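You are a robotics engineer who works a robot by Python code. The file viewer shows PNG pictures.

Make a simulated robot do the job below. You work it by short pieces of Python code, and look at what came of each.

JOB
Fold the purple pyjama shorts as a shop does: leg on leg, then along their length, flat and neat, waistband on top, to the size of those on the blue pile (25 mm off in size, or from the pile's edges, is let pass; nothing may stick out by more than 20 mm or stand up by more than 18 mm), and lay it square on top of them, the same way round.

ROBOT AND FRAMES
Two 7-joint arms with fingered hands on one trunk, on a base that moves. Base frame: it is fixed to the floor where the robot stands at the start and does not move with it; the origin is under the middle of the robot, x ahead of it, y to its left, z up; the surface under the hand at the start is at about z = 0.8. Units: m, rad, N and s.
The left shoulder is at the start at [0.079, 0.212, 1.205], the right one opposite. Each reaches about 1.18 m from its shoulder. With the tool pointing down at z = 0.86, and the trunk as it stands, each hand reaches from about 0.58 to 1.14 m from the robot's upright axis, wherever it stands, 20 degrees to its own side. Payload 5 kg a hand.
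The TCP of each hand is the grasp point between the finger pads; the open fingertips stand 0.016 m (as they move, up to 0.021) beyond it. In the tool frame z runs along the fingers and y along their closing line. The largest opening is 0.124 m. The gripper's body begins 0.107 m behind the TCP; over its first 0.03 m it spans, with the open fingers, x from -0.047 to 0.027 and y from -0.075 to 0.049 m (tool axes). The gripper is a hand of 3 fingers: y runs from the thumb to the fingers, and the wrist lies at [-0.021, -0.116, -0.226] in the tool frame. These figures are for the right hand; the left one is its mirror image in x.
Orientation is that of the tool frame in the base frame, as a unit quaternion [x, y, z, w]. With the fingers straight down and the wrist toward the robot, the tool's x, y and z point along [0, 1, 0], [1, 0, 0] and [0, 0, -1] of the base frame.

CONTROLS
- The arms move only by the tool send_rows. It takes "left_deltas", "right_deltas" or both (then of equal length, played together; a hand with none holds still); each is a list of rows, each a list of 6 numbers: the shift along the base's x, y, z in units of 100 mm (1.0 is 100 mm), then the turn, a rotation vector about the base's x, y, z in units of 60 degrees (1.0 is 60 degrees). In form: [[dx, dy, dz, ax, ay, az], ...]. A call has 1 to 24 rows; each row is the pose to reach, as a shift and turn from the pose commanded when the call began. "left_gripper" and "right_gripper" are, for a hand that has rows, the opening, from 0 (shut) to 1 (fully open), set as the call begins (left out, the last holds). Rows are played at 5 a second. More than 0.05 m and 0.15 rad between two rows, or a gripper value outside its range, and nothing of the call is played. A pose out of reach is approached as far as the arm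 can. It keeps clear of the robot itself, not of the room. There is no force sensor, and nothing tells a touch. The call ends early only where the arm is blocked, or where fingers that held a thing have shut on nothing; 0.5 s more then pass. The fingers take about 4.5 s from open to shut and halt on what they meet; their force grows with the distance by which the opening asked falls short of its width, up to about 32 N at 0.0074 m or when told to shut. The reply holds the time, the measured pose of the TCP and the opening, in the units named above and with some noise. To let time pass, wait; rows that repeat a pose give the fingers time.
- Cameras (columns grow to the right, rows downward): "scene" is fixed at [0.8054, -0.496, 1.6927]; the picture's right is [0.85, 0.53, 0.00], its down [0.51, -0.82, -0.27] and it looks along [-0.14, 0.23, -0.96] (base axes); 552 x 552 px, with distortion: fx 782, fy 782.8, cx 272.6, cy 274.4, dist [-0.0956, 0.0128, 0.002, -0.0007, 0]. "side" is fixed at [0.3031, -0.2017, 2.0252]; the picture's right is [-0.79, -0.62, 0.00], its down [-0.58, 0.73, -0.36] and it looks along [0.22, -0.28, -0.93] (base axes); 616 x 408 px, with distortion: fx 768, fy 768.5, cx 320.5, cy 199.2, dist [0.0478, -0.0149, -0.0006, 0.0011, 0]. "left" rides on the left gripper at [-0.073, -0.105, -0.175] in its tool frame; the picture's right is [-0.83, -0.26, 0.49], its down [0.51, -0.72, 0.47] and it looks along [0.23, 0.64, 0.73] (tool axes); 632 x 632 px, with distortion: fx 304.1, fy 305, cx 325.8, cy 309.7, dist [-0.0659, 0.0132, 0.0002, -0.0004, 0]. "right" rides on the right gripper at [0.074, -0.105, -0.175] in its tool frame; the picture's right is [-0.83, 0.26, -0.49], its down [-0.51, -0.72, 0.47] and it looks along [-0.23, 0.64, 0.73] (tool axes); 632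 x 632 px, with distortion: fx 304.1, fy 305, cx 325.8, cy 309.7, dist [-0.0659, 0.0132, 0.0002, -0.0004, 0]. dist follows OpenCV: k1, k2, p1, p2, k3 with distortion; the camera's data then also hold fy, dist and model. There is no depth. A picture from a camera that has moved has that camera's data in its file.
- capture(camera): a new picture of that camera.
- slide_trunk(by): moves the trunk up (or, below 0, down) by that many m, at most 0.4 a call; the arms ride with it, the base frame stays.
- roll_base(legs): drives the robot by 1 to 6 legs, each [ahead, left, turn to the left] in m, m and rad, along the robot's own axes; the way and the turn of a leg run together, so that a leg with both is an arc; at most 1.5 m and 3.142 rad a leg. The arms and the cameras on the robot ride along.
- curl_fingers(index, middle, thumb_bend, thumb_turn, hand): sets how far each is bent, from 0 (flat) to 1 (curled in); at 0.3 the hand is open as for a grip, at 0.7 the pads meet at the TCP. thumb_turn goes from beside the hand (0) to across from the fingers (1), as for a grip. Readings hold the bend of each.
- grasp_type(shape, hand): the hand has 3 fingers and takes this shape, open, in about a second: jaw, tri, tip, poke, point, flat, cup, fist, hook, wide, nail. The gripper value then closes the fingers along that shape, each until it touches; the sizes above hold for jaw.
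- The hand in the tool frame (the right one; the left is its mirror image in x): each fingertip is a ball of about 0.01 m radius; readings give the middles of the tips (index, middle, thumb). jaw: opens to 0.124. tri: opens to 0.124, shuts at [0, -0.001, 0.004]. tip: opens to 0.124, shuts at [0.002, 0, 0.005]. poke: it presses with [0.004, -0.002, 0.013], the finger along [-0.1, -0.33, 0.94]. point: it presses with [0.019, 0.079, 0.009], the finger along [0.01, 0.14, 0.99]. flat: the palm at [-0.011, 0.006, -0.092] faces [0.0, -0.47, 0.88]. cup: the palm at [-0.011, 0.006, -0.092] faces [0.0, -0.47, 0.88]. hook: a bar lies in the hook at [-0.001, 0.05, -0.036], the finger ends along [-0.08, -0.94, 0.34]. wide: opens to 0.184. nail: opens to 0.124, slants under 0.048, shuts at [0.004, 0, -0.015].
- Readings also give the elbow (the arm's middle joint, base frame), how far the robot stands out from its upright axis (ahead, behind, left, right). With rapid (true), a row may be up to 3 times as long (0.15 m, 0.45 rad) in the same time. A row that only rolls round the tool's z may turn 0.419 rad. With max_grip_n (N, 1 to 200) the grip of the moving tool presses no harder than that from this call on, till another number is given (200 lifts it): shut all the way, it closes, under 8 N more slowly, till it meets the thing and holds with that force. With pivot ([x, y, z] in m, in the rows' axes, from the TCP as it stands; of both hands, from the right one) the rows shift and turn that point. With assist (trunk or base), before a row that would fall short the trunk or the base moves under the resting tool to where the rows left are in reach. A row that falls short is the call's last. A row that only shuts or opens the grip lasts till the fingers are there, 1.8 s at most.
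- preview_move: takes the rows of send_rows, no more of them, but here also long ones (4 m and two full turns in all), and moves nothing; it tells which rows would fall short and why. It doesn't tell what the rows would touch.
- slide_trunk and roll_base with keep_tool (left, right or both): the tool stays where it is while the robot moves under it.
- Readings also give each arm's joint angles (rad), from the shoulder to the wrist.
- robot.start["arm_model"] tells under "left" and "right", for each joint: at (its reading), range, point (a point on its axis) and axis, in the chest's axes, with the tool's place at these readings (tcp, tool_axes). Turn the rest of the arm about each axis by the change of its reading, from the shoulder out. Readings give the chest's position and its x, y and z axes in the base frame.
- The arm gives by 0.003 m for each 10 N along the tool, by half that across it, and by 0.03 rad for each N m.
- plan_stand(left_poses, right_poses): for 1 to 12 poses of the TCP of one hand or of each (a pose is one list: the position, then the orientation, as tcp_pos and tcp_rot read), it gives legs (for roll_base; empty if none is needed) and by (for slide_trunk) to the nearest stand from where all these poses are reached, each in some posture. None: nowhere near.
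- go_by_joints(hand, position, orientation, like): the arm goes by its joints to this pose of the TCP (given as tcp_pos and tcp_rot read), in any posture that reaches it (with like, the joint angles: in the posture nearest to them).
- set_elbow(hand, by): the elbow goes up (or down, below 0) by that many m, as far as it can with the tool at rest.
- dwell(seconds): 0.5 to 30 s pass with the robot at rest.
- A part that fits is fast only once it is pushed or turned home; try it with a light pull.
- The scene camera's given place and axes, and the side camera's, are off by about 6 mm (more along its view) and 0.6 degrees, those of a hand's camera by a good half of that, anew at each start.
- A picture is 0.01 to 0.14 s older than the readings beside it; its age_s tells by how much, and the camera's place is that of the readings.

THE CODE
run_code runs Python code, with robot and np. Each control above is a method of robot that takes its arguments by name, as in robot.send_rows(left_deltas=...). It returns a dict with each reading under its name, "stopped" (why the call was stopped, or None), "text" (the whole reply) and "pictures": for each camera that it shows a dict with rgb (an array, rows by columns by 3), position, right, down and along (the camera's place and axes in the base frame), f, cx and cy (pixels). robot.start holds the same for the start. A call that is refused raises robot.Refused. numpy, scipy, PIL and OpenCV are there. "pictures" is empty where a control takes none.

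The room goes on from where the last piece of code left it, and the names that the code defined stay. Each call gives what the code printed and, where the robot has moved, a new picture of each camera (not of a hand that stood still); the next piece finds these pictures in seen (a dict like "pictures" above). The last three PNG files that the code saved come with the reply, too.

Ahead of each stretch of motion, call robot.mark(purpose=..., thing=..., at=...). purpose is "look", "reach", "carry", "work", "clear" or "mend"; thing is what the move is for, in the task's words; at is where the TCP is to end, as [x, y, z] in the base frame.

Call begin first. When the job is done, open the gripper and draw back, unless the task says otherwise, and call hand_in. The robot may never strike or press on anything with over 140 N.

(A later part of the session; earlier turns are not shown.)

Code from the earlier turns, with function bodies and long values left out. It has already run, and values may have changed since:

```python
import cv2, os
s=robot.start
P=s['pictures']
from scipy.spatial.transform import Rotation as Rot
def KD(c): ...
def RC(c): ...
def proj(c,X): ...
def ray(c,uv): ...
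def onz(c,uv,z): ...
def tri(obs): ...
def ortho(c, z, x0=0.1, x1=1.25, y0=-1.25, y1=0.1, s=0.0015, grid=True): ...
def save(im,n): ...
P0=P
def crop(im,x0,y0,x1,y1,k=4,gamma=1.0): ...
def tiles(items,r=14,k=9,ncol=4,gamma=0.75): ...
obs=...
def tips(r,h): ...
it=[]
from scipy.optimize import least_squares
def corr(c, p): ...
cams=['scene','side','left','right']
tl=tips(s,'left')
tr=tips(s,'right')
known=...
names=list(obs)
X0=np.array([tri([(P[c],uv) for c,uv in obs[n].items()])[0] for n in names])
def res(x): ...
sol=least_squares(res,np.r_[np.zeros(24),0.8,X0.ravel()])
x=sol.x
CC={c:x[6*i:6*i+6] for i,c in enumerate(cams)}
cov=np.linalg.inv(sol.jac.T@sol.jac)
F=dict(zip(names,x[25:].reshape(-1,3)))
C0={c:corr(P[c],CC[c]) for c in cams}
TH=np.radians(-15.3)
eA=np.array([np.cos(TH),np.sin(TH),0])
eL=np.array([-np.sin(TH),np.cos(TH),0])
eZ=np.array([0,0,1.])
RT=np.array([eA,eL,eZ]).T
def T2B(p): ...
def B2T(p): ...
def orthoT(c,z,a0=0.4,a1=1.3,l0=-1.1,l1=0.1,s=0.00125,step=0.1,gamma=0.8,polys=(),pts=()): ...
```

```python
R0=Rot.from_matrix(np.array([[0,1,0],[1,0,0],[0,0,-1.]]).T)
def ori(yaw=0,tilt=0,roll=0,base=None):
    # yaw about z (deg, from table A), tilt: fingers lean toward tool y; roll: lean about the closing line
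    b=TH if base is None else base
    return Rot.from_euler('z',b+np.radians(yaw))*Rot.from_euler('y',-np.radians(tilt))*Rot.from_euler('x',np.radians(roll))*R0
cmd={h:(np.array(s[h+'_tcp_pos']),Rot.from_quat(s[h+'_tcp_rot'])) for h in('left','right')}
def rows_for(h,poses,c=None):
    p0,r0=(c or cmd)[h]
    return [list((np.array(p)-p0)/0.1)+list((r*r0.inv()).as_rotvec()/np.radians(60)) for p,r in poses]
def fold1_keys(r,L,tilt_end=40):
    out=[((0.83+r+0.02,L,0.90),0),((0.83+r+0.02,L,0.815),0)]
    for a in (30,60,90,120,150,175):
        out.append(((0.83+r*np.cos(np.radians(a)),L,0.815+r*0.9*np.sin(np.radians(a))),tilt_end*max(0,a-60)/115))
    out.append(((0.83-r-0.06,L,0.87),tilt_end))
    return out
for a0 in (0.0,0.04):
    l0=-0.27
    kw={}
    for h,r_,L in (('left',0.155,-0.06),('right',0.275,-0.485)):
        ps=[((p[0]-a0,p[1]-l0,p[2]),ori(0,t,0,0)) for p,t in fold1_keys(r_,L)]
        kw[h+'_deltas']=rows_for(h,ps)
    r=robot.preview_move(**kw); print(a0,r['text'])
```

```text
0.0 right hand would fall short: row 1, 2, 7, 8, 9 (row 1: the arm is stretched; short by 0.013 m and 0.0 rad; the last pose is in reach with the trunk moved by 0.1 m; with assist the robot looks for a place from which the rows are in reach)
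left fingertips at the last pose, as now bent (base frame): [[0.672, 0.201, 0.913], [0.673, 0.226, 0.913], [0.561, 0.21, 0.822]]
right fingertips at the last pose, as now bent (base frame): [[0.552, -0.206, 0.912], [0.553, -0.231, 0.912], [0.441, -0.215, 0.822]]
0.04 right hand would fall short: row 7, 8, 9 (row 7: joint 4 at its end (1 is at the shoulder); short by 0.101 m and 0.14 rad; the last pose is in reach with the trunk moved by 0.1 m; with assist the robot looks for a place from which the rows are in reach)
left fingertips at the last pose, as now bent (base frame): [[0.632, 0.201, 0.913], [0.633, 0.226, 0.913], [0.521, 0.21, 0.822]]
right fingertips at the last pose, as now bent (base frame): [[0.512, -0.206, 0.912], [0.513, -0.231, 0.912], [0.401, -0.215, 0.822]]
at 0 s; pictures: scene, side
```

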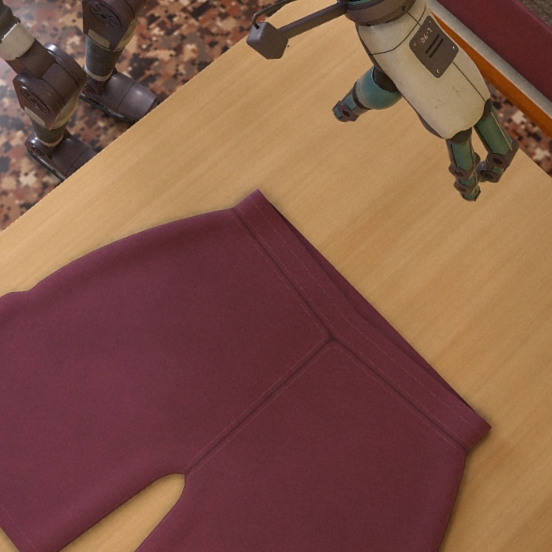

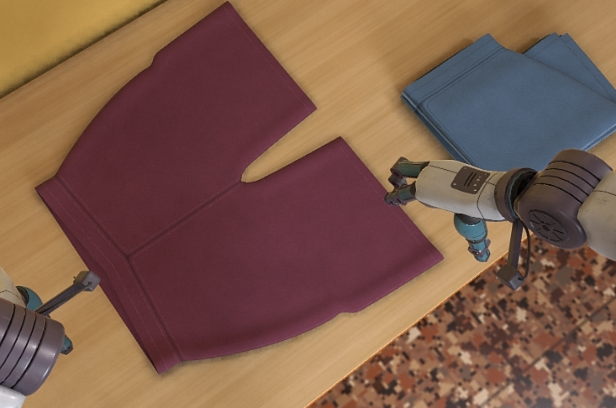

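```python
AM=s['arm_model']
def rodr(a,t):
    K=np.array([[0,-a[2],a[1]],[a[2],0,-a[0]],[-a[1],a[0],0]]); return np.eye(3)+np.sin(t)*K+(1-np.cos(t))*K@K
MD={}
for h in('left','right'):
    m=AM[h]; ax=np.array(m['axis']); ax/=np.linalg.norm(ax,axis=1)[:,None]
    MD[h]=dict(at=np.array(m['at']),rng=np.array(m['range']),pt=np.array(m['point']),ax=ax,tcp=np.array(m['tcp']),R=Rot.from_matrix(np.array(m['tool_axes']).T).as_matrix())
def fk(h,q):
    m=MD[h]; R=np.eye(3); t=np.zeros(3); pts=[];axs=[]
    for i in range(7):
        pts.append(R@m['pt'][i]+t); axs.append(R@m['ax'][i])
        Ri=rodr(m['ax'][i],q[i]-m['at'][i]); ti=m['pt'][i]-Ri@m['pt'][i]
        t=R@ti+t; R=R@Ri
    return R@m['tcp']+t,R@m['R'],np.array(pts),np.array(axs)
def chest_of(r): return np.array(r['chest position']),np.array(r['chest axes']).T
ch0=chest_of(s)
for h in MD:
    p,R,pts,_=fk(h,s[h+'_joint angles']); print(h,ch0[0]+ch0[1]@p,s[h+'_tcp_pos'],np.round(Rot.from_matrix(ch0[1]@R).as_quat(),3))
    print(np.round((pts[5]-p)@R,3),np.round((pts[6]-p)@R,3))
    for q4 in (0.035,0.3,0.6,2.3,2.513):
        q=MD[h]['at'].copy(); q[3]=q4; _,_,pts,_=fk(h,q); print(q4,np.linalg.norm(pts[5]-pts[1]).round(3),end='; ')
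    print()
def ik(h,p,R,q0,ch,it=60,marg=0.03):
    pc=ch[1].T@(np.array(p)-ch[0]); Rc=ch[1].T@(R.as_matrix())
    m=MD[h]; q=np.array(q0,float); lo=m['rng'][:,0]+marg; hi=m['rng'][:,1]-marg
    for k in range(it):
        P_,R_,pts,axs=fk(h,q)
        e=np.r_[pc-P_,0.3*Rot.from_matrix(Rc@R_.T).as_rotvec()]
        if np.linalg.norm(e)<2e-4: break
        J=np.vstack([np.cross(axs,P_-pts).T,0.3*axs.T])
        W=np.ones(7)
        for _ in range(3):
            Jw=J*W; dq=W*(Jw.T@np.linalg.solve(Jw@Jw.T+1e-4*np.eye(6),e))
            bad=((q+dq>hi)&(dq>0)&(q>hi-1e-6))|((q+dq<lo)&(dq<0)&(q<lo+1e-6))
            if not bad.any(): break
            W[bad]=0
        n=np.abs(dq).max()
        if n>0.25: dq*=0.25/n
        q=np.clip(q+dq,lo,hi)
    return q,np.linalg.norm(e),pts@ch[1].T+ch[0]
def chest_at(a,l,yaw=0,dz=0):
    Rz=Rot.from_euler('z',TH+np.radians(yaw)).as_matrix()
    return T2B([a,l,0])+Rz@np.array([0.0613,0,1.2149+dz]),Rz@ch0[1]
def wdist(h,p,R,ch):
    w=np.array(p)+R.apply([0.021 if h=='left' else -0.021,-0.116,-0.226]); sh=ch[0]+ch[1]@np.array([0.02,0.2117 if h=='left' else -0.2117,0])
    return np.linalg.norm(w-sh)
for a0,l0,yaw in [(0,-0.27,0),(0.04,-0.27,0),(0.04,-0.1,0),(0.06,0,0),(0.08,0,0),(0.1,0.05,0),(0.1,0.1,0),(0.0,0,15.3)]:
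    ch=chest_at(a0,l0,yaw)
    print(a0,l0,yaw,[(h,np.round([wdist(h,T2B(p),ori(0,t),ch) for p,t in fold1_keys(r_,L)],2)) for h,r_,L in (('left',0.155,-0.06),('right',0.275,-0.485))])
```

```text
left [ 0.75029122 -0.15139955  1.00986572] [0.7507, -0.1518, 1.0108] [ 0.709  0.705 -0.001 -0.002]
[ 0.021 -0.116 -0.226] [ 0.021 -0.083 -0.182]
0.035 0.921; 0.3 0.921; 0.6 0.9; 2.3 0.443; 2.513 0.354; 
right [ 0.38320848 -0.58753722  1.02940655] [0.3835, -0.5881, 1.0296] [ 0.706  0.708 -0.004  0.002]
[-0.021 -0.116 -0.225] [-0.021 -0.083 -0.182]
0.035 0.921; 0.3 0.92; 0.6 0.9; 2.3 0.443; 2.513 0.354; 
0 -0.27 0 [('left', array([0.81, 0.83, 0.78, 0.71, 0.6 , 0.5 , 0.44, 0.46, 0.38])), ('right', array([0.93, 0.94, 0.87, 0.77, 0.6 , 0.43, 0.33, 0.36, 0.3 ]))]
0.04 -0.27 0 [('left', array([0.77, 0.79, 0.74, 0.67, 0.56, 0.46, 0.41, 0.43, 0.35])), ('right', array([0.89, 0.91, 0.83, 0.73, 0.56, 0.39, 0.29, 0.34, 0.28]))]
0.04 -0.1 0 [('left', array([0.79, 0.8 , 0.75, 0.69, 0.58, 0.48, 0.43, 0.45, 0.38])), ('right', array([0.91, 0.93, 0.86, 0.76, 0.59, 0.43, 0.35, 0.39, 0.34]))]
0.06 0 0 [('left', array([0.8 , 0.81, 0.76, 0.7 , 0.59, 0.5 , 0.46, 0.48, 0.42])), ('right', array([0.92, 0.93, 0.87, 0.77, 0.61, 0.47, 0.4 , 0.44, 0.4 ]))]
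0.08 0 0 [('left', array([0.78, 0.79, 0.74, 0.68, 0.58, 0.49, 0.45, 0.47, 0.41])), ('right', array([0.9 , 0.91, 0.85, 0.75, 0.6 , 0.45, 0.39, 0.43, 0.39]))]
0.1 0.05 0 [('left', array([0.78, 0.79, 0.74, 0.68, 0.58, 0.5 , 0.46, 0.49, 0.43])), ('right', array([0.9 , 0.91, 0.85, 0.76, 0.61, 0.47, 0.42, 0.46, 0.43]))]
0.1 0.1 0 [('left', array([0.8 , 0.81, 0.76, 0.71, 0.61, 0.53, 0.5 , 0.52, 0.47])), ('right', array([0.92, 0.93, 0.87, 0.78, 0.64, 0.51, 0.46, 0.5 , 0.47]))]
0.0 0 15.3 [('left', array([0.91, 0.92, 0.87, 0.82, 0.71, 0.61, 0.56, 0.57, 0.51])), ('right', array([0.94, 0.95, 0.88, 0.79, 0.63, 0.49, 0.43, 0.46, 0.42]))]
at 0 s; pictures: none, as the robot has not moved
```

```python
def interp(keys,dp=0.05,dr=0.15):
    out=[]
    for (p0,r0),(p1,r1) in zip(keys[:-1],keys[1:]):
        rv=(r1*r0.inv()).as_rotvec(); n=max(1,int(np.ceil(max(np.linalg.norm(np.array(p1)-p0)/dp,np.linalg.norm(rv)/dr))))
        for i in range(1,n+1): out.append((np.array(p0)+(np.array(p1)-p0)*i/n,Rot.from_rotvec(rv*i/n)*r0))
    return out
def track(h,keys,q0,ch):
    p,R,_,_=fk(h,q0); st=(ch[0]+ch[1]@p,Rot.from_matrix(ch[1]@R))
    q=np.array(q0); out=[]; prev=st
    for k in keys:
        worst=0
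        for pp,rr in interp([prev,k]):
            q,e,pts=ik(h,pp,rr,q,ch); worst=max(worst,e)
        out.append((q.copy(),worst,pts)); prev=k
    return out
def summ(h,out):
    m=MD[h]['rng']
    return ' '.join(f"{'!%.3f'%e if e>1e-3 else ''}j{np.argmin(np.minimum(q-m[:,0],m[:,1]-q))+1}:{np.min(np.minimum(q-m[:,0],m[:,1]-q)):.2f}" for q,e,_ in out)
def fold2_keys(A,yaw):
    out=[((A,-0.06,0.88),0),((A,-0.06,0.815),0)]
    for a in (45,90,135,175): out.append(((A,-0.31+0.235*np.cos(np.radians(a)),0.82+0.21*np.sin(np.radians(a))),35*max(0,a-60)/115))
    return [(T2B(p),Rot.from_rotvec(-eA*np.radians(-t))*ori(yaw)) for p,t in out]
for a0,l0,yaw in [(0.09,0,0),(0.13,0,-15),(0.17,0,-30),(0.15,-0.05,-25)]:
    ch=chest_at(a0,l0,yaw); print('---',a0,l0,yaw)
    for h,r_,L,A2,y2,A3,y3 in (('left',0.155,-0.06,0.80,-110,0.79,-100),('right',0.275,-0.485,0.66,-65,0.59,-80)):
        o=track(h,[(T2B(p),ori(0,t)) for p,t in fold1_keys(r_,L)],s[h+'_joint angles'],ch); print(h,'f1',summ(h,o))
        o=track(h,fold2_keys(A2,y2),o[-1][0],ch); print(h,'f2',summ(h,o))
        o=track(h,[(T2B((A3,-0.33,0.88)),ori(y3,20)),(T2B((A3,-0.33,0.82)),ori(y3,20)),(T2B((A3,-0.4,1.15)),ori(y3,20))],o[-1][0],ch); print(h,'pk',summ(h,o),np.round(B2T(o[1][2][3]),2))
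```

```text
--- 0.09 0 0
left f1 j6:0.68 j2:0.68 j6:0.64 j6:0.50 j6:0.40 j6:0.27 j6:0.16 j6:0.13 j6:0.04
left f2 j3:0.04 j3:0.03 j3:0.10 j3:0.09 !0.105j2:0.03 !0.220j2:0.03
left pk j2:0.52 j2:0.50 j2:0.36 [0.61 0.22 1.01]
right f1 j2:0.03 !0.006j2:0.03 j2:0.22 j2:0.43 j4:0.60 j4:0.22 j4:0.07 j4:0.18 j4:0.08
right f2 !0.097j2:0.03 !0.017j2:0.03 !0.051j2:0.03 !0.054j2:0.03 !0.039j6:0.03 j6:0.07
right pk j2:0.03 j2:0.04 j4:0.08 [ 0.18 -0.05  0.76]
--- 0.13 0 -15
left f1 j6:0.58 j6:0.68 j6:0.54 j6:0.41 j6:0.27 j4:0.08 !0.002j4:0.03 j6:0.07 !0.017j4:0.03
left f2 !0.033j3:0.49 j3:0.47 j3:0.55 j5:0.50 j2:0.13 !0.068j2:0.03
left pk j2:0.87 j2:0.85 j2:0.70 [0.67 0.26 0.97]
right f1 !0.071j2:0.03 !0.086j2:0.03 !0.061j2:0.03 j2:0.19 j1:0.40 j4:0.23 j4:0.07 j4:0.17 j4:0.07
right f2 !0.150j2:0.03 !0.175j2:0.03 !0.141j2:0.03 !0.028j6:0.13 j1:0.11 j1:0.03
right pk !0.035j2:0.03 !0.036j2:0.03 !0.026j6:0.03 [ 0.48 -0.57  1.22]
--- 0.17 0 -30
left f1 j6:0.54 j4:0.62 j4:0.48 j4:0.32 j4:0.06 !0.056j4:0.03 !0.067j3:0.03 !0.089j3:0.03 !0.113j3:0.03
left f2 !0.055j3:0.16 j3:0.15 j3:0.25 j1:0.33 j3:0.38 j2:0.17
left pk j3:0.48 j3:0.52 j1:0.35 [0.81 0.24 1.19]
right f1 !0.181j2:0.03 !0.197j2:0.03 !0.172j2:0.03 !0.174j2:0.03 !0.002j1:0.19 j1:0.07 j1:0.03 j1:0.03 j1:0.07
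right f2 !0.208j2:0.03 !0.215j2:0.03 !0.195j2:0.03 !0.120j2:0.03 j1:0.03 j1:0.03
right pk !0.082j2:0.03 !0.082j2:0.03 !0.082j2:0.03 [ 0.36 -0.64  1.16]
--- 0.15 -0.05 -25
left f1 j6:0.60 j4:0.68 j4:0.53 j4:0.37 j4:0.10 !0.052j4:0.03 !0.071j3:0.03 !0.070j4:0.03 !0.064j4:0.03
left f2 !0.059j3:0.21 j3:0.20 j3:0.28 j1:0.33 j3:0.37 j2:0.16
left pk j5:0.49 j5:0.50 j5:0.37 [0.77 0.25 1.18]
right f1 !0.158j2:0.03 !0.174j2:0.03 !0.149j2:0.03 !0.143j2:0.03 j2:0.28 j4:0.20 !0.005j4:0.03 j1:0.03 !0.010j4:0.03
right f2 !0.222j2:0.03 !0.229j2:0.03 !0.209j2:0.03 !0.131j2:0.03 j1:0.03 j1:0.03
right pk !0.097j2:0.03 !0.098j2:0.03 !0.097j2:0.03 [ 0.4  -0.67  1.16]
at 0 s; pictures: none, as the robot has not moved
```

```python
def rel(p,R,a0,l0,yaw):
    Rz=Rot.from_euler('z',-(TH+np.radians(yaw)))
    return Rz.apply(np.array(p)-T2B([a0,l0,0])),Rz*R
for a0,l0,yaw in [(0.09,0,0),(0.07,-0.03,0),(0.10,0.0,-8),(0.05,0,15.3)]:
    kw={}
    for h,r_,L in (('left',0.155,-0.06),('right',0.275,-0.485)):
        ps=[rel(T2B(p),ori(0,t),a0,l0,yaw) for p,t in fold1_keys(r_,L)]
        kw[h+'_deltas']=rows_for(h,ps)
    r=robot.preview_move(**kw); print(a0,l0,yaw,r['text'].split('left fingertips')[0]); 
print(r.keys())
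```

```text
0.09 0 0 every row is in reach

0.07 -0.03 0 every row is in reach

0.1 0.0 -8 every row is in reach

0.05 0 15.3 every row is in reach

dict_keys(['stopped', 'text', 'every row is in reach', 'left fingertips at the last pose, as now bent (base frame)', 'right fingertips at the last pose, as now bent (base frame)', 'pictures'])
at 0 s; pictures: scene, side
```

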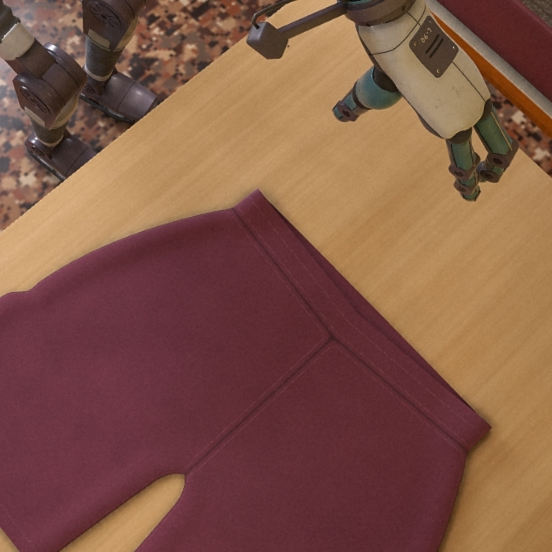

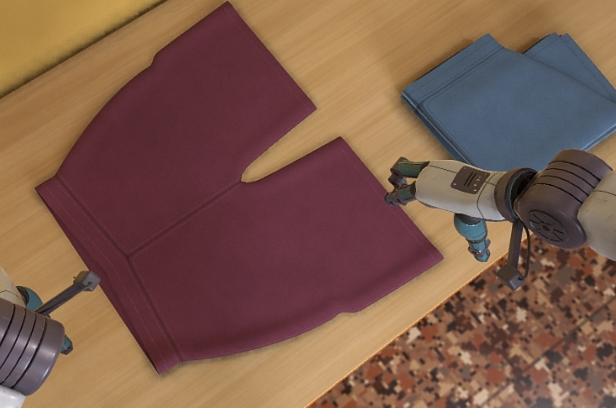

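```python
def pv(kw):
    r=robot.preview_move(**kw); return r['text'].split('left fingertips')[0].split('right fingertips')[0].strip()
for a0,l0,yaw in [(0.09,0,0),(0.10,0.0,-10)]:
    print('---',a0,l0,yaw)
    k={h+'_deltas':rows_for(h,[rel(p,R,a0,l0,yaw) for p,R in [(T2B((A+0.03,-0.06 if h=='left' else -0.4,0.95)),ori(0))]+fold2_keys(A,y)]) for h,A,y in (('left',0.80,-110),('right',0.66,-65))}
    print('f2 both',pv(k))
    k={'left_deltas':rows_for('left',[rel(p,R,a0,l0,yaw) for p,R in fold2_keys(0.73,-90)])}
    print('f2 left',pv(k))
    k={h+'_deltas':rows_for(h,[rel(T2B(p),ori(y,t),a0,l0,yaw) for p,t in [((A,-0.33,0.9),20),((A,-0.33,0.82),20),((A,-0.4,1.15),20)]]) for h,A,y in (('left',0.79,-100),('right',0.59,-80))}
    print('pick',pv(k))
```

```text
--- 0.09 0 0
f2 both left hand would fall short: row 6, 7 (row 6: joint 2 at its end (1 is at the shoulder); short by 0.082 m and 0.122 rad; no clear posture reaches the last pose from here; it does with the base 0.212 m ahead and -0.212 to the left; with assist the robot looks for a place from which the rows are in reach)
f2 left left hand would fall short: row 5, 6 (row 5: joint 2 at its end (1 is at the shoulder); short by 0.025 m and 0.035 rad; no clear posture reaches the last pose from here; it does with the base 0.0 m ahead and -0.2 to the left; with assist the robot looks for a place from which the rows are in reach)
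pick right hand would fall short: row 1, 2, 3 (row 1: joint 4 at its end (1 is at the shoulder); short by 0.243 m and 1.117 rad; another posture of the arm reaches the last pose; with assist the robot looks for a place from which the rows are in reach)
--- 0.1 0.0 -10
f2 both left hand would fall short: row 6, 7 (row 6: joint 2 at its end (1 is at the shoulder); short by 0.012 m and 0.017 rad; no clear posture reaches the last pose from here; it does with the base 0.141 m ahead and -0.141 to the left; with assist the robot looks for a place from which the rows are in reach)
f2 left left hand would fall short: row 6 (row 6: joint 2 at its end (1 is at the shoulder); short by 0.08 m and 0.122 rad; no clear posture reaches the last pose from here; it does with the base 0.071 m ahead and -0.071 to the left; it does with the tool turned by [-0.314, -0.367, -0.209] rad about the base axes; with assist the robot looks for a place from which the rows are in reach)
pick right hand would fall short: row 1, 2, 3 (row 1: joint 4 at its end (1 is at the shoulder); short by 0.323 m and 1.012 rad; another posture of the arm reaches the last pose; with assist the robot looks for a place from which the rows are in reach)
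at 0 s; pictures: scene, side
```

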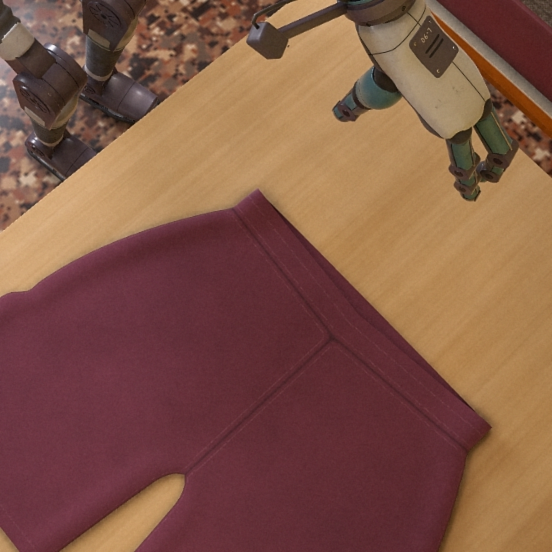

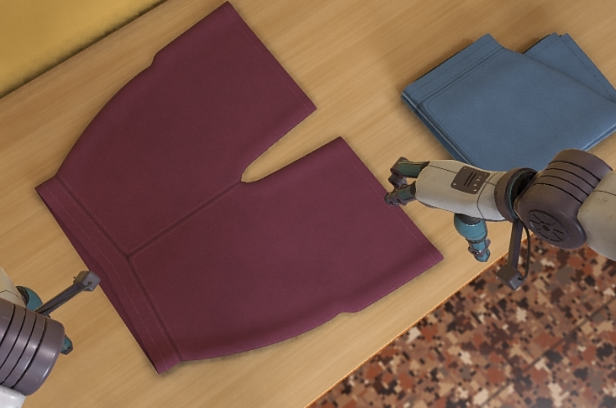

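```python
LOG=[]
def sync(r):
    for h in('left','right'): cmd[h]=(np.array(r[h+'_tcp_pos']),Rot.from_quat(r[h+'_tcp_rot']))
def show(r):
    print('t',r['t'],'stopped',r['stopped'],'base',r['robot x, y, heading'],'chest',r['chest position'])
    for h in('left','right'):
        p=np.array(r[h+'_tcp_pos']); R=Rot.from_quat(r[h+'_tcp_rot'])
        print(h,'T',np.round(B2T(p),4),'err mm',np.round(B2T(p-cmd[h][0])*1000,1),'rot err',np.round(np.degrees(B2T((R*cmd[h][1].inv()).as_rotvec())),2),'w',r[h+'_grip_width'],'bend',r[h+'_bend'])
        print('    tips',r[h+'_fingertips'],'q',r[h+'_joint angles'])
robot.mark(purpose='reach',thing='far leg of the purple pyjama shorts',at=list(T2B([0.84,-0.15,1.01])))
r=robot.roll_base(legs=[[0.089,-0.012,TH+0.004]])
LOG.append(r); sync(r); show(r)
```

```text
t 1.5 stopped None base [0.0871, -0.0246, -0.262] chest [0.144, -0.0375, 1.2151]
left T [ 0.8397 -0.1466  1.0119] err mm [0. 0. 0.] rot err [0. 0. 0.] w 0.1239 bend [0.3, 0.3, 0.3, 0.97]
    tips [[-0.0091, 0.0713, 0.0042], [0.0155, 0.0721, 0.0052], [-0.0007, -0.0722, 0.0022]] q [1.909, 0.237, -1.295, 1.723, 0.787, -1.698, 1.312]
right T [ 0.4742 -0.5848  1.0304] err mm [0. 0. 0.] rot err [0. 0. 0.] w 0.1239 bend [0.3, 0.3, 0.3, 0.97]
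    tips [[0.0087, 0.0708, 0.0046], [-0.0162, 0.0721, 0.0056], [-0.0001, -0.0718, 0.0027]] q [1.222, 2.386, -1.098, 2.302, 1.955, -0.407, -0.061]
at 1 s; pictures: scene, right, left, side
```

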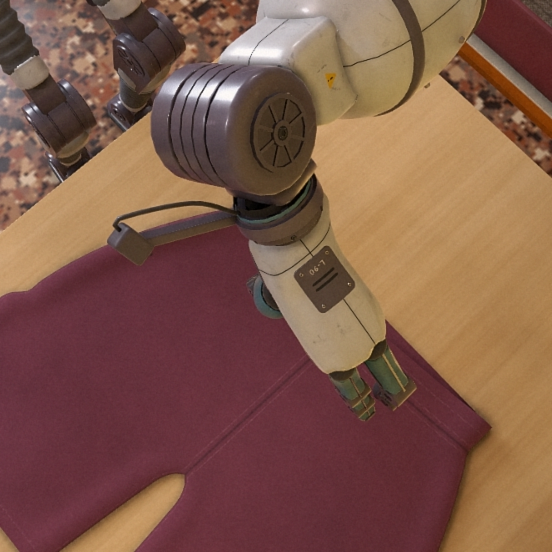

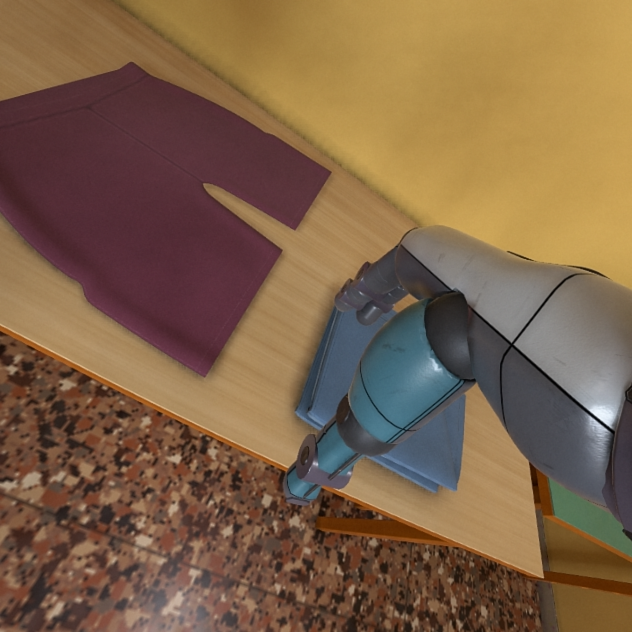

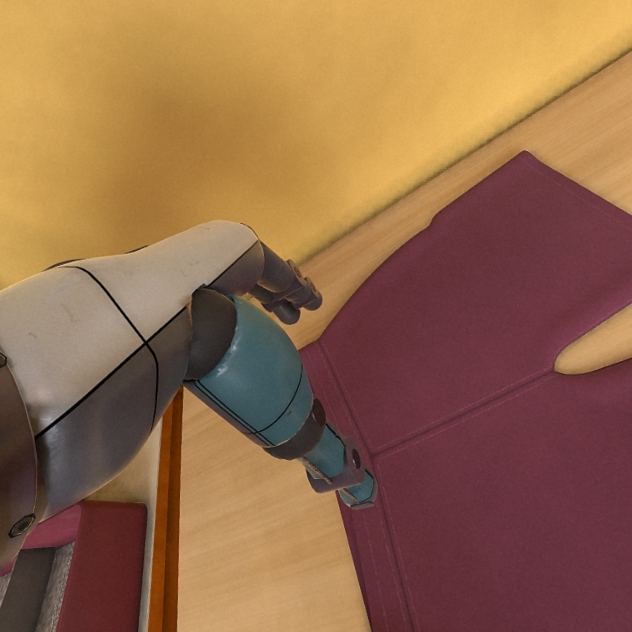

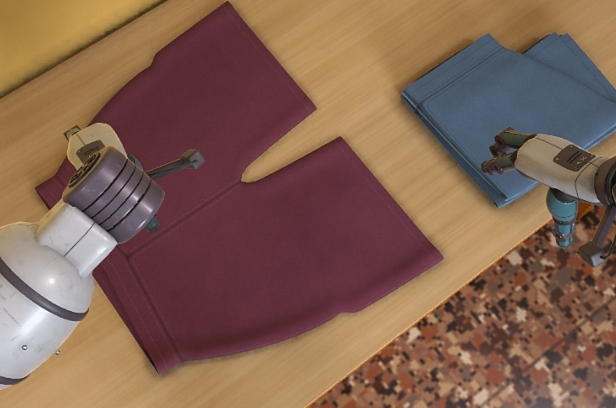

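```python
from scipy.interpolate import PchipInterpolator
from scipy.spatial.transform import Slerp
def smooth(h,keys,n,ease=True,c=None):
    # keys: list of (pos,Rot); flowing path from the commanded pose in n rows
    ks=[(c or cmd)[h]]+list(keys)
    Pp=np.array([k[0] for k in ks]); Rs=Rot.concatenate([k[1] for k in ks])
    d=np.maximum(np.linalg.norm(np.diff(Pp,axis=0),axis=1),(Rs[1:]*Rs[:-1].inv()).magnitude()/3)+1e-6
    u=np.r_[0,np.cumsum(d)]/d.sum()
    t=np.arange(1,n+1)/n
    if ease:
        v=np.minimum(1,np.minimum((np.arange(n)+1)/3.,(n-np.arange(n))/3.5)); t=np.cumsum(v)/v.sum()
    t=np.clip(t,0,1); u[-1]=1
    pp=PchipInterpolator(u,Pp)(t); rr=Slerp(u,Rs)(t)
    return [(pp[i],rr[i]) for i in range(n)]
def check(h,poses):
    ps=[cmd[h]]+poses
    return max(np.linalg.norm(b[0]-a[0]) for a,b in zip(ps[:-1],ps[1:])),max((b[1]*a[1].inv()).magnitude() for a,b in zip(ps[:-1],ps[1:]))
def play(paths,preview=False,**kw):
    k={h+'_deltas':rows_for(h,p) for h,p in paths.items()}
    if preview:
        print({h:np.round(check(h,p),3) for h,p in paths.items()},pv(k)); return
    r=robot.send_rows(**k,**kw); LOG.append(r)
    for h,p in paths.items(): cmd[h]=(np.array(p[-1][0]),p[-1][1])
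    if r['stopped'] or 'short' in r['text']: print(r['text'])
    return r
def cam(d,n): return corr(d[n],CC[n])
P1=dict(seen)
for n in ('left','right'):
    print(n,{k:np.round(proj(cam(P1,n),F[k]),1) for k in ('wf','mid','cr','hno','hni','nf')})
paths={'left':smooth('left',[(T2B([0.96,-0.08,0.95]),ori(0)),(T2B([1.012,-0.06,0.865]),ori(0))],20),
       'right':smooth('right',[(T2B([0.95,-0.51,0.98]),ori(0)),(T2B([1.125,-0.485,0.865]),ori(0))],20)}
play(paths,True)
```

```text
left {'wf': array([298.9, 348.1]), 'mid': array([373.1, 453.1]), 'cr': array([553.4, 368.4]), 'hno': array([-10000., -10000.]), 'hni': array([785.6, 301.1]), 'nf': array([430.1, 223.7])}
right {'wf': array([134.6,  61.5]), 'mid': array([ 89.3, 106.3]), 'cr': array([203.4, 182.1]), 'hno': array([206.7, 377.6]), 'hni': array([284.2, 249.8]), 'nf': array([266.3, 132. ])}
{'left': array([0.016, 0.   ]), 'right': array([0.042, 0.001])} every row is in reach
at 1 s; pictures: scene, side
```

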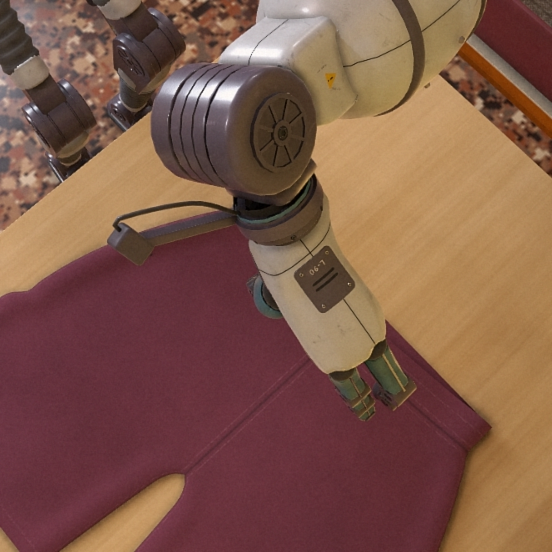

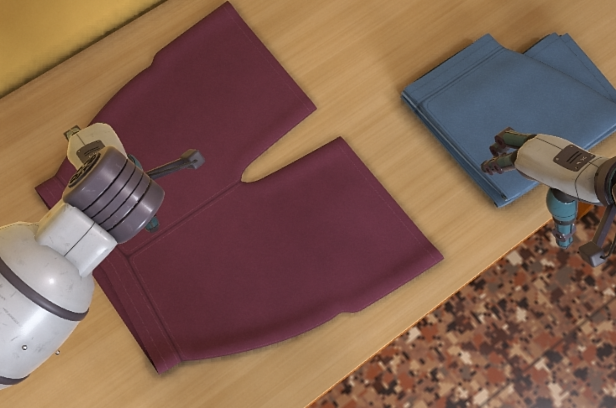

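```python
robot.mark(purpose='reach',thing='far leg of the purple pyjama shorts',at=list(paths['right'][-1][0]))
r=play(paths,left_gripper=0.4,right_gripper=0.4); show(r)
```

```text
t 6.7 stopped None base [0.0876, -0.0249, -0.262] chest [0.1454, -0.0391, 1.2153]
left T [ 1.0127 -0.0608  0.8631] err mm [ 0.7 -0.8 -1.9] rot err [-0.02  0.16  0.03] w 0.0475 bend [0.54, 0.54, 0.55, 1.0]
    tips [[-0.0086, 0.0335, 0.0053], [0.0149, 0.0354, 0.0051], [0.0002, -0.0356, 0.0039]] q [1.787, 0.262, -1.335, 1.278, 0.705, -1.276, 1.033]
right T [ 1.1262 -0.4868  0.8641] err mm [ 1.2 -1.8 -0.9] rot err [0.07 0.09 0.09] w 0.0502 bend [0.54, 0.54, 0.54, 1.0]
    tips [[0.008, 0.034, 0.0053], [-0.0149, 0.0337, 0.0043], [0.0003, -0.0357, 0.0041]] q [-1.011, 2.562, 0.935, 0.599, 2.194, -0.632, -0.122]
at 7 s; pictures: scene, right, left, side
```

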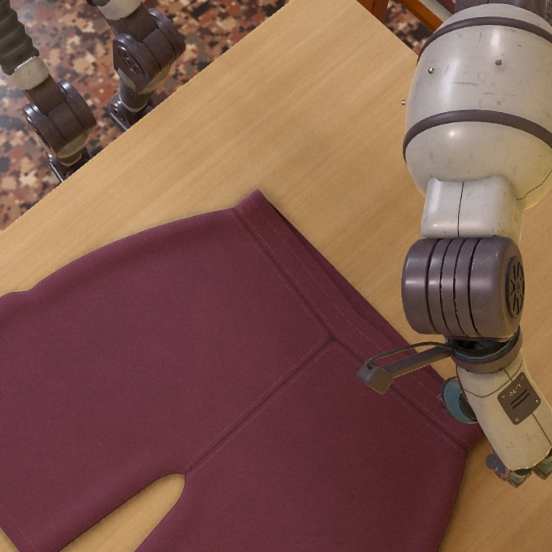

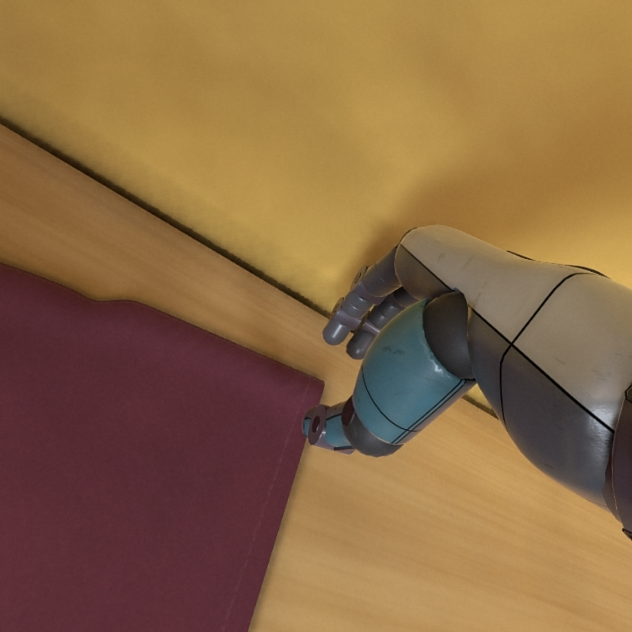

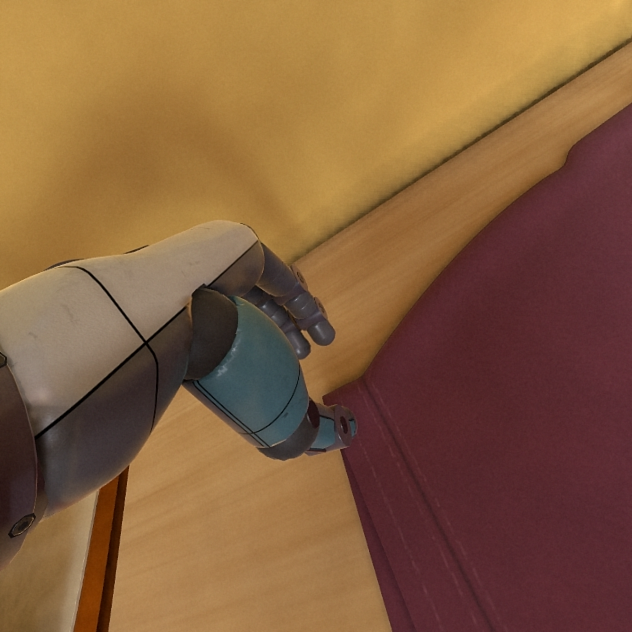

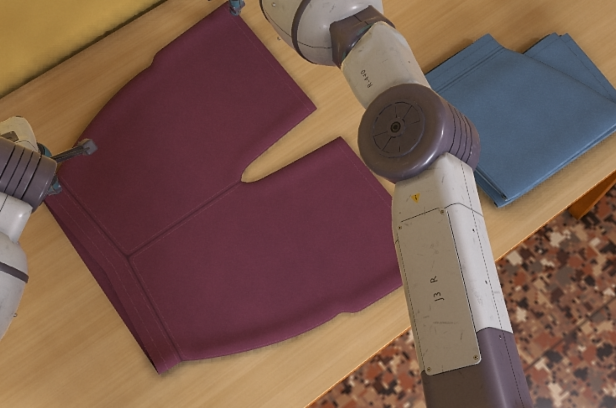

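```python
P2=dict(seen)
new={'hfo':[(P1,'right',(331,172)),(P1,'left',(526,150)),(P2,'right',(324,381))],
'wf':[(P1,'right',(133,62)),(P2,'left',(323,398))],
'nf':[(P1,'left',(431,224)),(P2,'left',(564,166)),(P2,'right',(95,300))],
'mid':[(P1,'left',(374,457)),(P1,'right',(88,107))],
'cr':[(P1,'left',(555,369)),(P1,'right',(203,183))],
'hno':[(P1,'right',(205,377))],'hni':[(P1,'right',(283,250))],'hfi':[(P1,'right',(295,229))]}
it=[(d[c],uv,n+' '+c) for n,l in new.items() for d,c,uv in l]
save(tiles(it),'c1.png')
```

```text
at 7 s; pictures: c1.png
```

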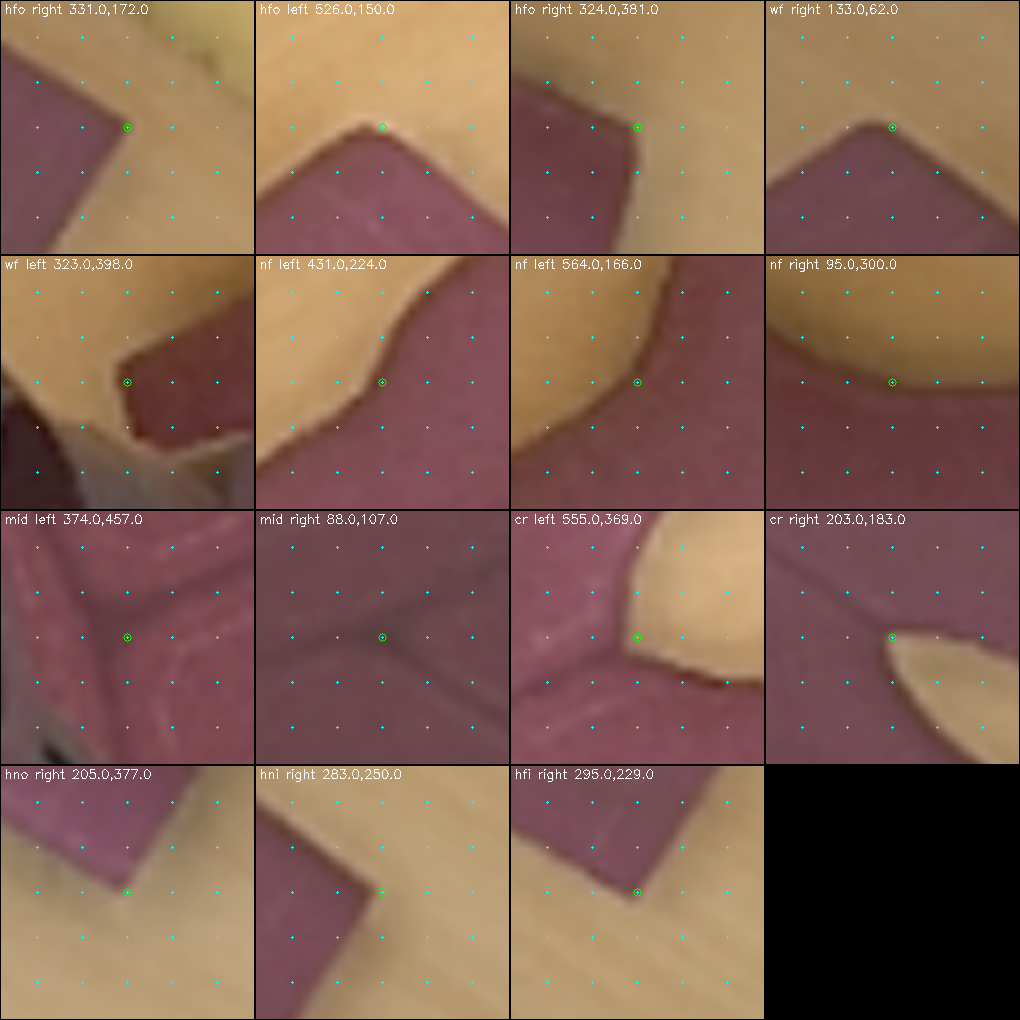

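```python
new={'hfo':[(1,'right',(331.3,171.8)),(1,'left',(524.5,149.5)),(2,'right',(324.5,381.3)),(0,'side',(228,1))],
'wf':[(1,'right',(131.7,61)),(2,'left',(321.5,396.3))],
'nf':[(1,'left',(429.2,224.8)),(2,'left',(564,165.5)),(2,'right',(95,299.7))],
'mid':[(1,'left',(371.3,455.3)),(1,'right',(87.7,107.3))],
'cr':[(1,'left',(553.6,370.7)),(1,'right',(202.4,182.6))],
'hno':[(1,'right',(204.6,377.6))],'hni':[(1,'right',(282.2,250))],'hfi':[(1,'right',(295,230.2)),(0,'side',(316.5,107))]}
PS=[P0,P1,P2]
allobs={n:[(0,c,uv) for c,uv in o.items()] for n,o in obs.items()}
for n,l in new.items(): allobs.setdefault(n,[]).extend(l)
names=list(allobs)
def shiftcam(c,d,yaw=0,about=np.zeros(3)):
    c=dict(c); Rz=Rot.from_euler('z',yaw)
    c['position']=Rz.apply(c['position']-about)+about+d
    for k in('right','down','along'): c[k]=Rz.apply(c[k])
    return c
X0=np.array([tri([(cam(PS[i],c),uv) for i,c,uv in allobs[n]])[0] for n in names])
hk=[(i,h) for i in range(3) for h in('left','right')]
def mk(x):
    C={}
    for i in range(3):
        for j,c in enumerate(cams):
            cc=corr(PS[i][c],x[6*j:6*j+6])
            if c in('left','right'):
                k=hk.index((i,c)); cc=shiftcam(cc,x[28+3*k:31+3*k])
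                if i>0: cc=shiftcam(cc,np.r_[x[25:27],0],x[27])
            C[i,c]=cc
    return C
def res(x):
    C=mk(x); X=x[46:].reshape(-1,3); zt=x[24]; r=[]
    for i,c in enumerate(cams):
        k=1 if i<2 else 0.7
        r+=list(x[6*i:6*i+3]/(np.array([.004,.004,.008])*k))+list(x[6*i+3:6*i+6]/(0.007*k))
    r+=list(x[25:28]/[0.003,0.003,0.005])+list(x[28:46]/0.002)
    for h in(0,1): r+=list((x[28+3*h:31+3*h]-x[34+3*h:37+3*h])/0.0005)
    for n,Xi in zip(names,X):
        for i,c,uv in allobs[n]: r+=list((proj(C[i,c],Xi)-uv)/0.7)
        if n[0]!='b' and n[0]!='w': r.append((Xi[2]-zt)/0.002)
    for c,Xi,uv,sg in known: r+=list((proj(corr(P0[c],x[6*cams.index(c):6*cams.index(c)+6]),Xi)-uv)/sg)
    return np.array(r)
sol=least_squares(res,np.r_[np.concatenate([CC[c] for c in cams]),0.802,np.zeros(21),X0.ravel()]); x=sol.x
cov=np.linalg.inv(sol.jac.T@sol.jac); print(sol.cost,'z',x[24],np.sqrt(cov[24,24]),'odo',x[25:28]); print(np.round(x[28:46].reshape(-1,3)*1000,1))
CC={c:x[6*i:6*i+6] for i,c in enumerate(cams)}
for c in cams: print(c,np.round(CC[c][:3]*1000,1),np.round(np.degrees(CC[c][3:]),2))
F=dict(zip(names,x[46:].reshape(-1,3)))
for n in names: print(n,np.round(B2T(F[n]),4))
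print('hfo in right told',B2T(onz(cam(P2,'right'),(324.5,381.3),F['hfo'][2])),'wf in left told',B2T(onz(cam(P2,'left'),(321.5,396.3),F['wf'][2])))
```

```text
22.25645263869923 z 0.8002199280728743 0.0024422705140395833 odo [ 0.00178652 -0.00130833 -0.00132096]
[[ 0.5 -0.4 -0. ]
 [ 0.4  1.6  0.8]
 [ 0.6 -0.2 -0.2]
 [ 0.4  1.4  1. ]
 [ 0.6  1.4 -0.6]
 [-3.1 -3.2 -1.5]]
scene [ 1.6  0.2 -4.9] [-0.02  0.28 -0.25]
side [ 3.3  0.3 -2.4] [0.16 0.47 0.1 ]
left [ 0.4 -1.   1.2] [ 0.18 -0.02 -0.38]
right [-1.6 -0.1 -2.3] [ 0.31 -0.34  0.09]
wf [ 1.0296 -0.0307  0.8048]
wn [ 0.6363 -0.0323  0.8081]
mid [ 0.8323 -0.093   0.8004]
cr [ 0.8319 -0.321   0.7996]
hno [ 0.5154 -0.5126  0.8008]
hni [ 0.7976 -0.5121  0.8   ]
nn [ 0.5456 -0.3201  0.8004]
nf [ 1.1192 -0.3203  0.7998]
bw [ 0.7871 -0.8381  0.8412]
bh1 [ 0.7173 -0.9384  0.8368]
bh2 [ 0.7038 -0.9552  0.8354]
hfo [ 1.1513 -0.5129  0.8014]
hfi [ 0.8686 -0.5126  0.7994]
hfo in right told [ 1.15356137 -0.50716496  0.80136466] wf in left told [ 1.027748   -0.02984034  0.80475738]
at 7 s; pictures: none, as the robot has not moved
```

```python
paths={'left':smooth('left',[(T2B([1.009,-0.056,0.813]),ori(0))],7),'right':smooth('right',[(T2B([1.131,-0.479,0.813]),ori(0))],7)}
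robot.mark(purpose='reach',thing='far leg of the purple pyjama shorts',at=list(paths['right'][-1][0]))
r=play(paths); show(r)
```

```text
t: 8.3
left_tcp_pos: [0.9589, -0.3222, 0.8165]
left_tcp_rot: [0.794, 0.607, -0.002, -0.002]
left_grip_width: 0.0475
left_shape: jaw
left_bend: [0.54, 0.54, 0.55, 1.0]
left_fingertips: [[-0.0086, 0.0335, 0.0053], [0.0149, 0.0354, 0.0051], [0.0002, -0.0356, 0.0032]]
left_joint angles: [1.747, 0.264, -1.363, 1.258, 0.675, -1.222, 1.054]
left_elbow: [0.672, 0.132, 1.0531]
right_tcp_pos: [0.9616, -0.7616, 0.8228]
right_tcp_rot: [0.797, 0.605, 0.0, 0.002]
right_grip_width: 0.0502
right_shape: jaw
right_bend: [0.54, 0.54, 0.54, 1.0]
right_fingertips: [[0.008, 0.034, 0.0053], [-0.0149, 0.0337, 0.0043], [0.0003, -0.0357, 0.0041]]
right_joint angles: [-1.159, 2.557, 1.285, 0.548, 1.866, -0.667, -0.072]
right_elbow: [0.447, -0.5829, 1.1498]
right hand out of reach, approached as far as the arm can: row 6 (row 6: joint 1, 2 at its end (1 is at the shoulder); short by 0.008 m and 0.0 rad)
left joints allow a turn about the tool's z of: [1.745, -1.571]
right joints allow a turn about the tool's z of: [0.524, 0.0]
trunk travel left (down, up): [-0.4, 0.163]
robot x, y, heading: [0.0876, -0.0249, -0.262]
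stands out: [1.12, 0.27, 0.39, 0.58]
chest position: [0.1451, -0.0393, 1.2147]
chest axes: [[0.8389, -0.2254, -0.4954], [0.2595, 0.9658, 0.0], [0.4784, -0.1286, 0.8687]]
t 8.3 stopped None base [0.0876, -0.0249, -0.262] chest [0.1451, -0.0393, 1.2147]
left T [ 1.0099 -0.0578  0.8165] err mm [ 0.9 -1.8  3.5] rot err [-0.04  0.32  0.09] w 0.0475 bend [0.54, 0.54, 0.55, 1.0]
    tips [[-0.0086, 0.0335, 0.0053], [0.0149, 0.0354, 0.0051], [0.0002, -0.0356, 0.0032]] q [1.747, 0.264, -1.363, 1.258, 0.675, -1.222, 1.054]
right T [ 1.1285 -0.4809  0.8228] err mm [-2.5 -1.9  9.8] rot err [-0.14 -0.18 -0.3 ] w 0.0502 bend [0.54, 0.54, 0.54, 1.0]
    tips [[0.008, 0.034, 0.0053], [-0.0149, 0.0337, 0.0043], [0.0003, -0.0357, 0.0041]] q [-1.159, 2.557, 1.285, 0.548, 1.866, -0.667, -0.072]
at 8 s; pictures: scene, right, left, side
```

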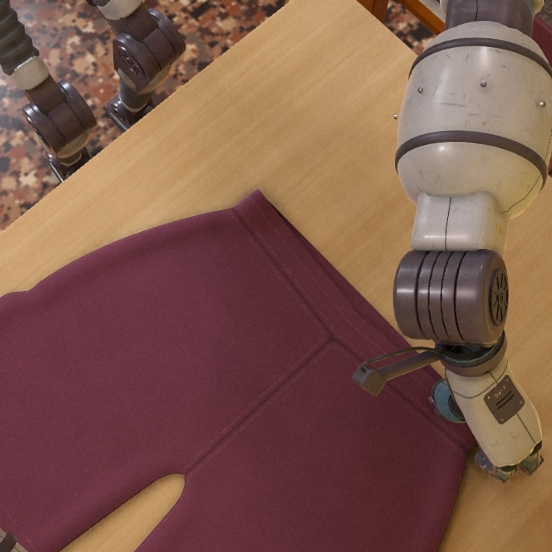

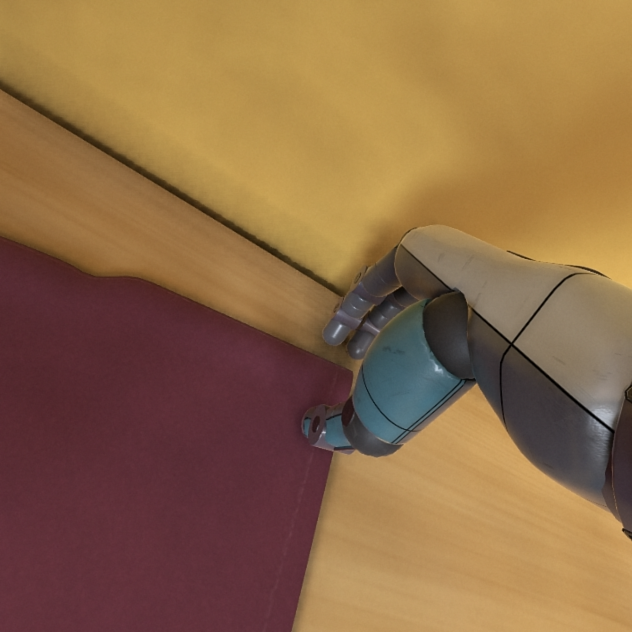

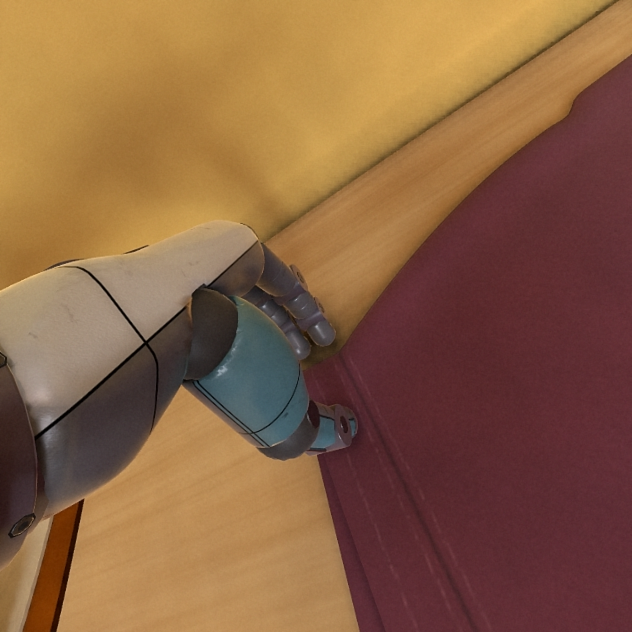

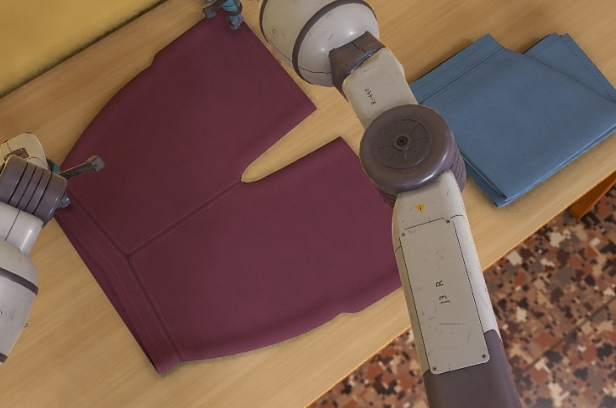

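```python
cmd['left']=paths['left'][5]; print(B2T(cmd['left'][0]))
cmd['right']=(np.array(r['right_tcp_pos']),Rot.from_quat(r['right_tcp_rot']))
for yaw,tilt,roll in [(5,0,0),(10,0,0),(15,0,0),(5,-4,0),(10,-4,0),(5,0,5),(5,0,-5)]:
    ps=[(T2B([1.131,-0.479,0.810]),ori(yaw,tilt,roll)),(T2B([1.105,-0.482,0.808]),ori(yaw,tilt,roll)),(T2B([1.09,-0.482,0.88]),ori(yaw,tilt,roll))]
    print(yaw,tilt,roll,pv({'right_deltas':rows_for('right',ps)}))
```

```text
[ 1.00918182 -0.05624242  0.81615152]
5 0 0 right hand would fall short: row 1 (row 1: joint 1, 2 at its end (1 is at the shoulder); short by 0.011 m and 0.07 rad; another posture of the arm reaches the last pose; with assist the robot looks for a place from which the rows are in reach)
10 0 0 right hand would fall short: row 1 (row 1: joint 1, 2 at its end (1 is at the shoulder); short by 0.011 m and 0.14 rad; another posture of the arm reaches the last pose; with assist the robot looks for a place from which the rows are in reach)
15 0 0 right hand would fall short: row 1 (row 1: joint 1, 2 at its end (1 is at the shoulder); short by 0.012 m and 0.244 rad; another posture of the arm reaches the last pose; with assist the robot looks for a place from which the rows are in reach)
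5 -4 0 right hand would fall short: row 1 (row 1: joint 1, 2 at its end (1 is at the shoulder); short by 0.013 m and 0.105 rad; another posture of the arm reaches the last pose; with assist the robot looks for a place from which the rows are in reach)
10 -4 0 right hand would fall short: row 1 (row 1: joint 1, 2 at its end (1 is at the shoulder); short by 0.013 m and 0.192 rad; another posture of the arm reaches the last pose; with assist the robot looks for a place from which the rows are in reach)
5 0 5 right hand would fall short: row 1 (row 1: joint 1, 2 at its end (1 is at the shoulder); short by 0.012 m and 0.122 rad; another posture of the arm reaches the last pose; with assist the robot looks for a place from which the rows are in reach)
5 0 -5 right hand would fall short: row 1 (row 1: joint 1, 2 at its end (1 is at the shoulder); short by 0.008 m and 0.07 rad; another posture of the arm reaches the last pose; with assist the robot looks for a place from which the rows are in reach)
at 8 s; pictures: scene, side
```

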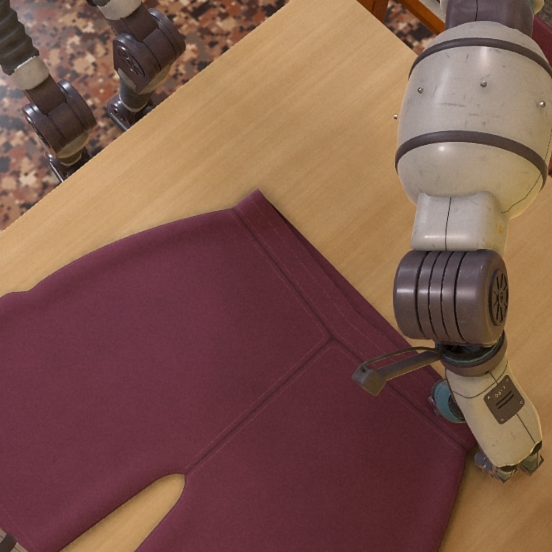

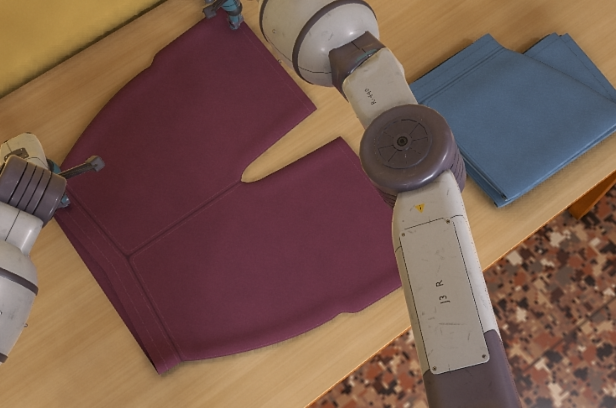

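```python
for A,L,yaw,tilt in [(1.124,-0.479,0,0),(1.120,-0.479,0,0),(1.128,-0.475,-8,0),(1.128,-0.475,-8,1.5),(1.128,-0.475,0,2),(1.128,-0.475,-15,1)]:
    ps=[(T2B([A,L,0.809]),ori(yaw,tilt))]
    print(A,L,yaw,tilt,pv({'right_deltas':rows_for('right',ps)})[:150])
c=cam(seen,'right')
for uv in [(351,371),(300,348),(250,325)]: print(B2T(onz(c,uv,0.802)))
print(B2T(tips(r,'right')),B2T(tips(r,'left')))
save(np.hstack([crop(seen['right']['rgb'],260,280,400,480,4,0.6),crop(seen['left']['rgb'],260,280,400,480,4,0.6)]),'c1.png')
```

```text
1.124 -0.479 0 0 every row is in reach
1.12 -0.479 0 0 every row is in reach
1.128 -0.475 -8 0 every row is in reach
1.128 -0.475 -8 1.5 every row is in reach
1.128 -0.475 0 2 every row is in reach
1.128 -0.475 -15 1 every row is in reach
[ 1.15223413 -0.50469522  0.802     ]
[ 1.14764224 -0.45717477  0.802     ]
[ 1.14377913 -0.41522183  0.802     ]
[[ 1.16254167 -0.47305514  0.81758896]
 [ 1.16212012 -0.49595078  0.81864335]
 [ 1.09279934 -0.48039231  0.81858564]] [[ 1.04341793 -0.06630127  0.81101858]
 [ 1.04528015 -0.04279803  0.81119032]
 [ 0.97431633 -0.05761369  0.81349962]]
at 8 s; pictures: scene, side, c1.png
```

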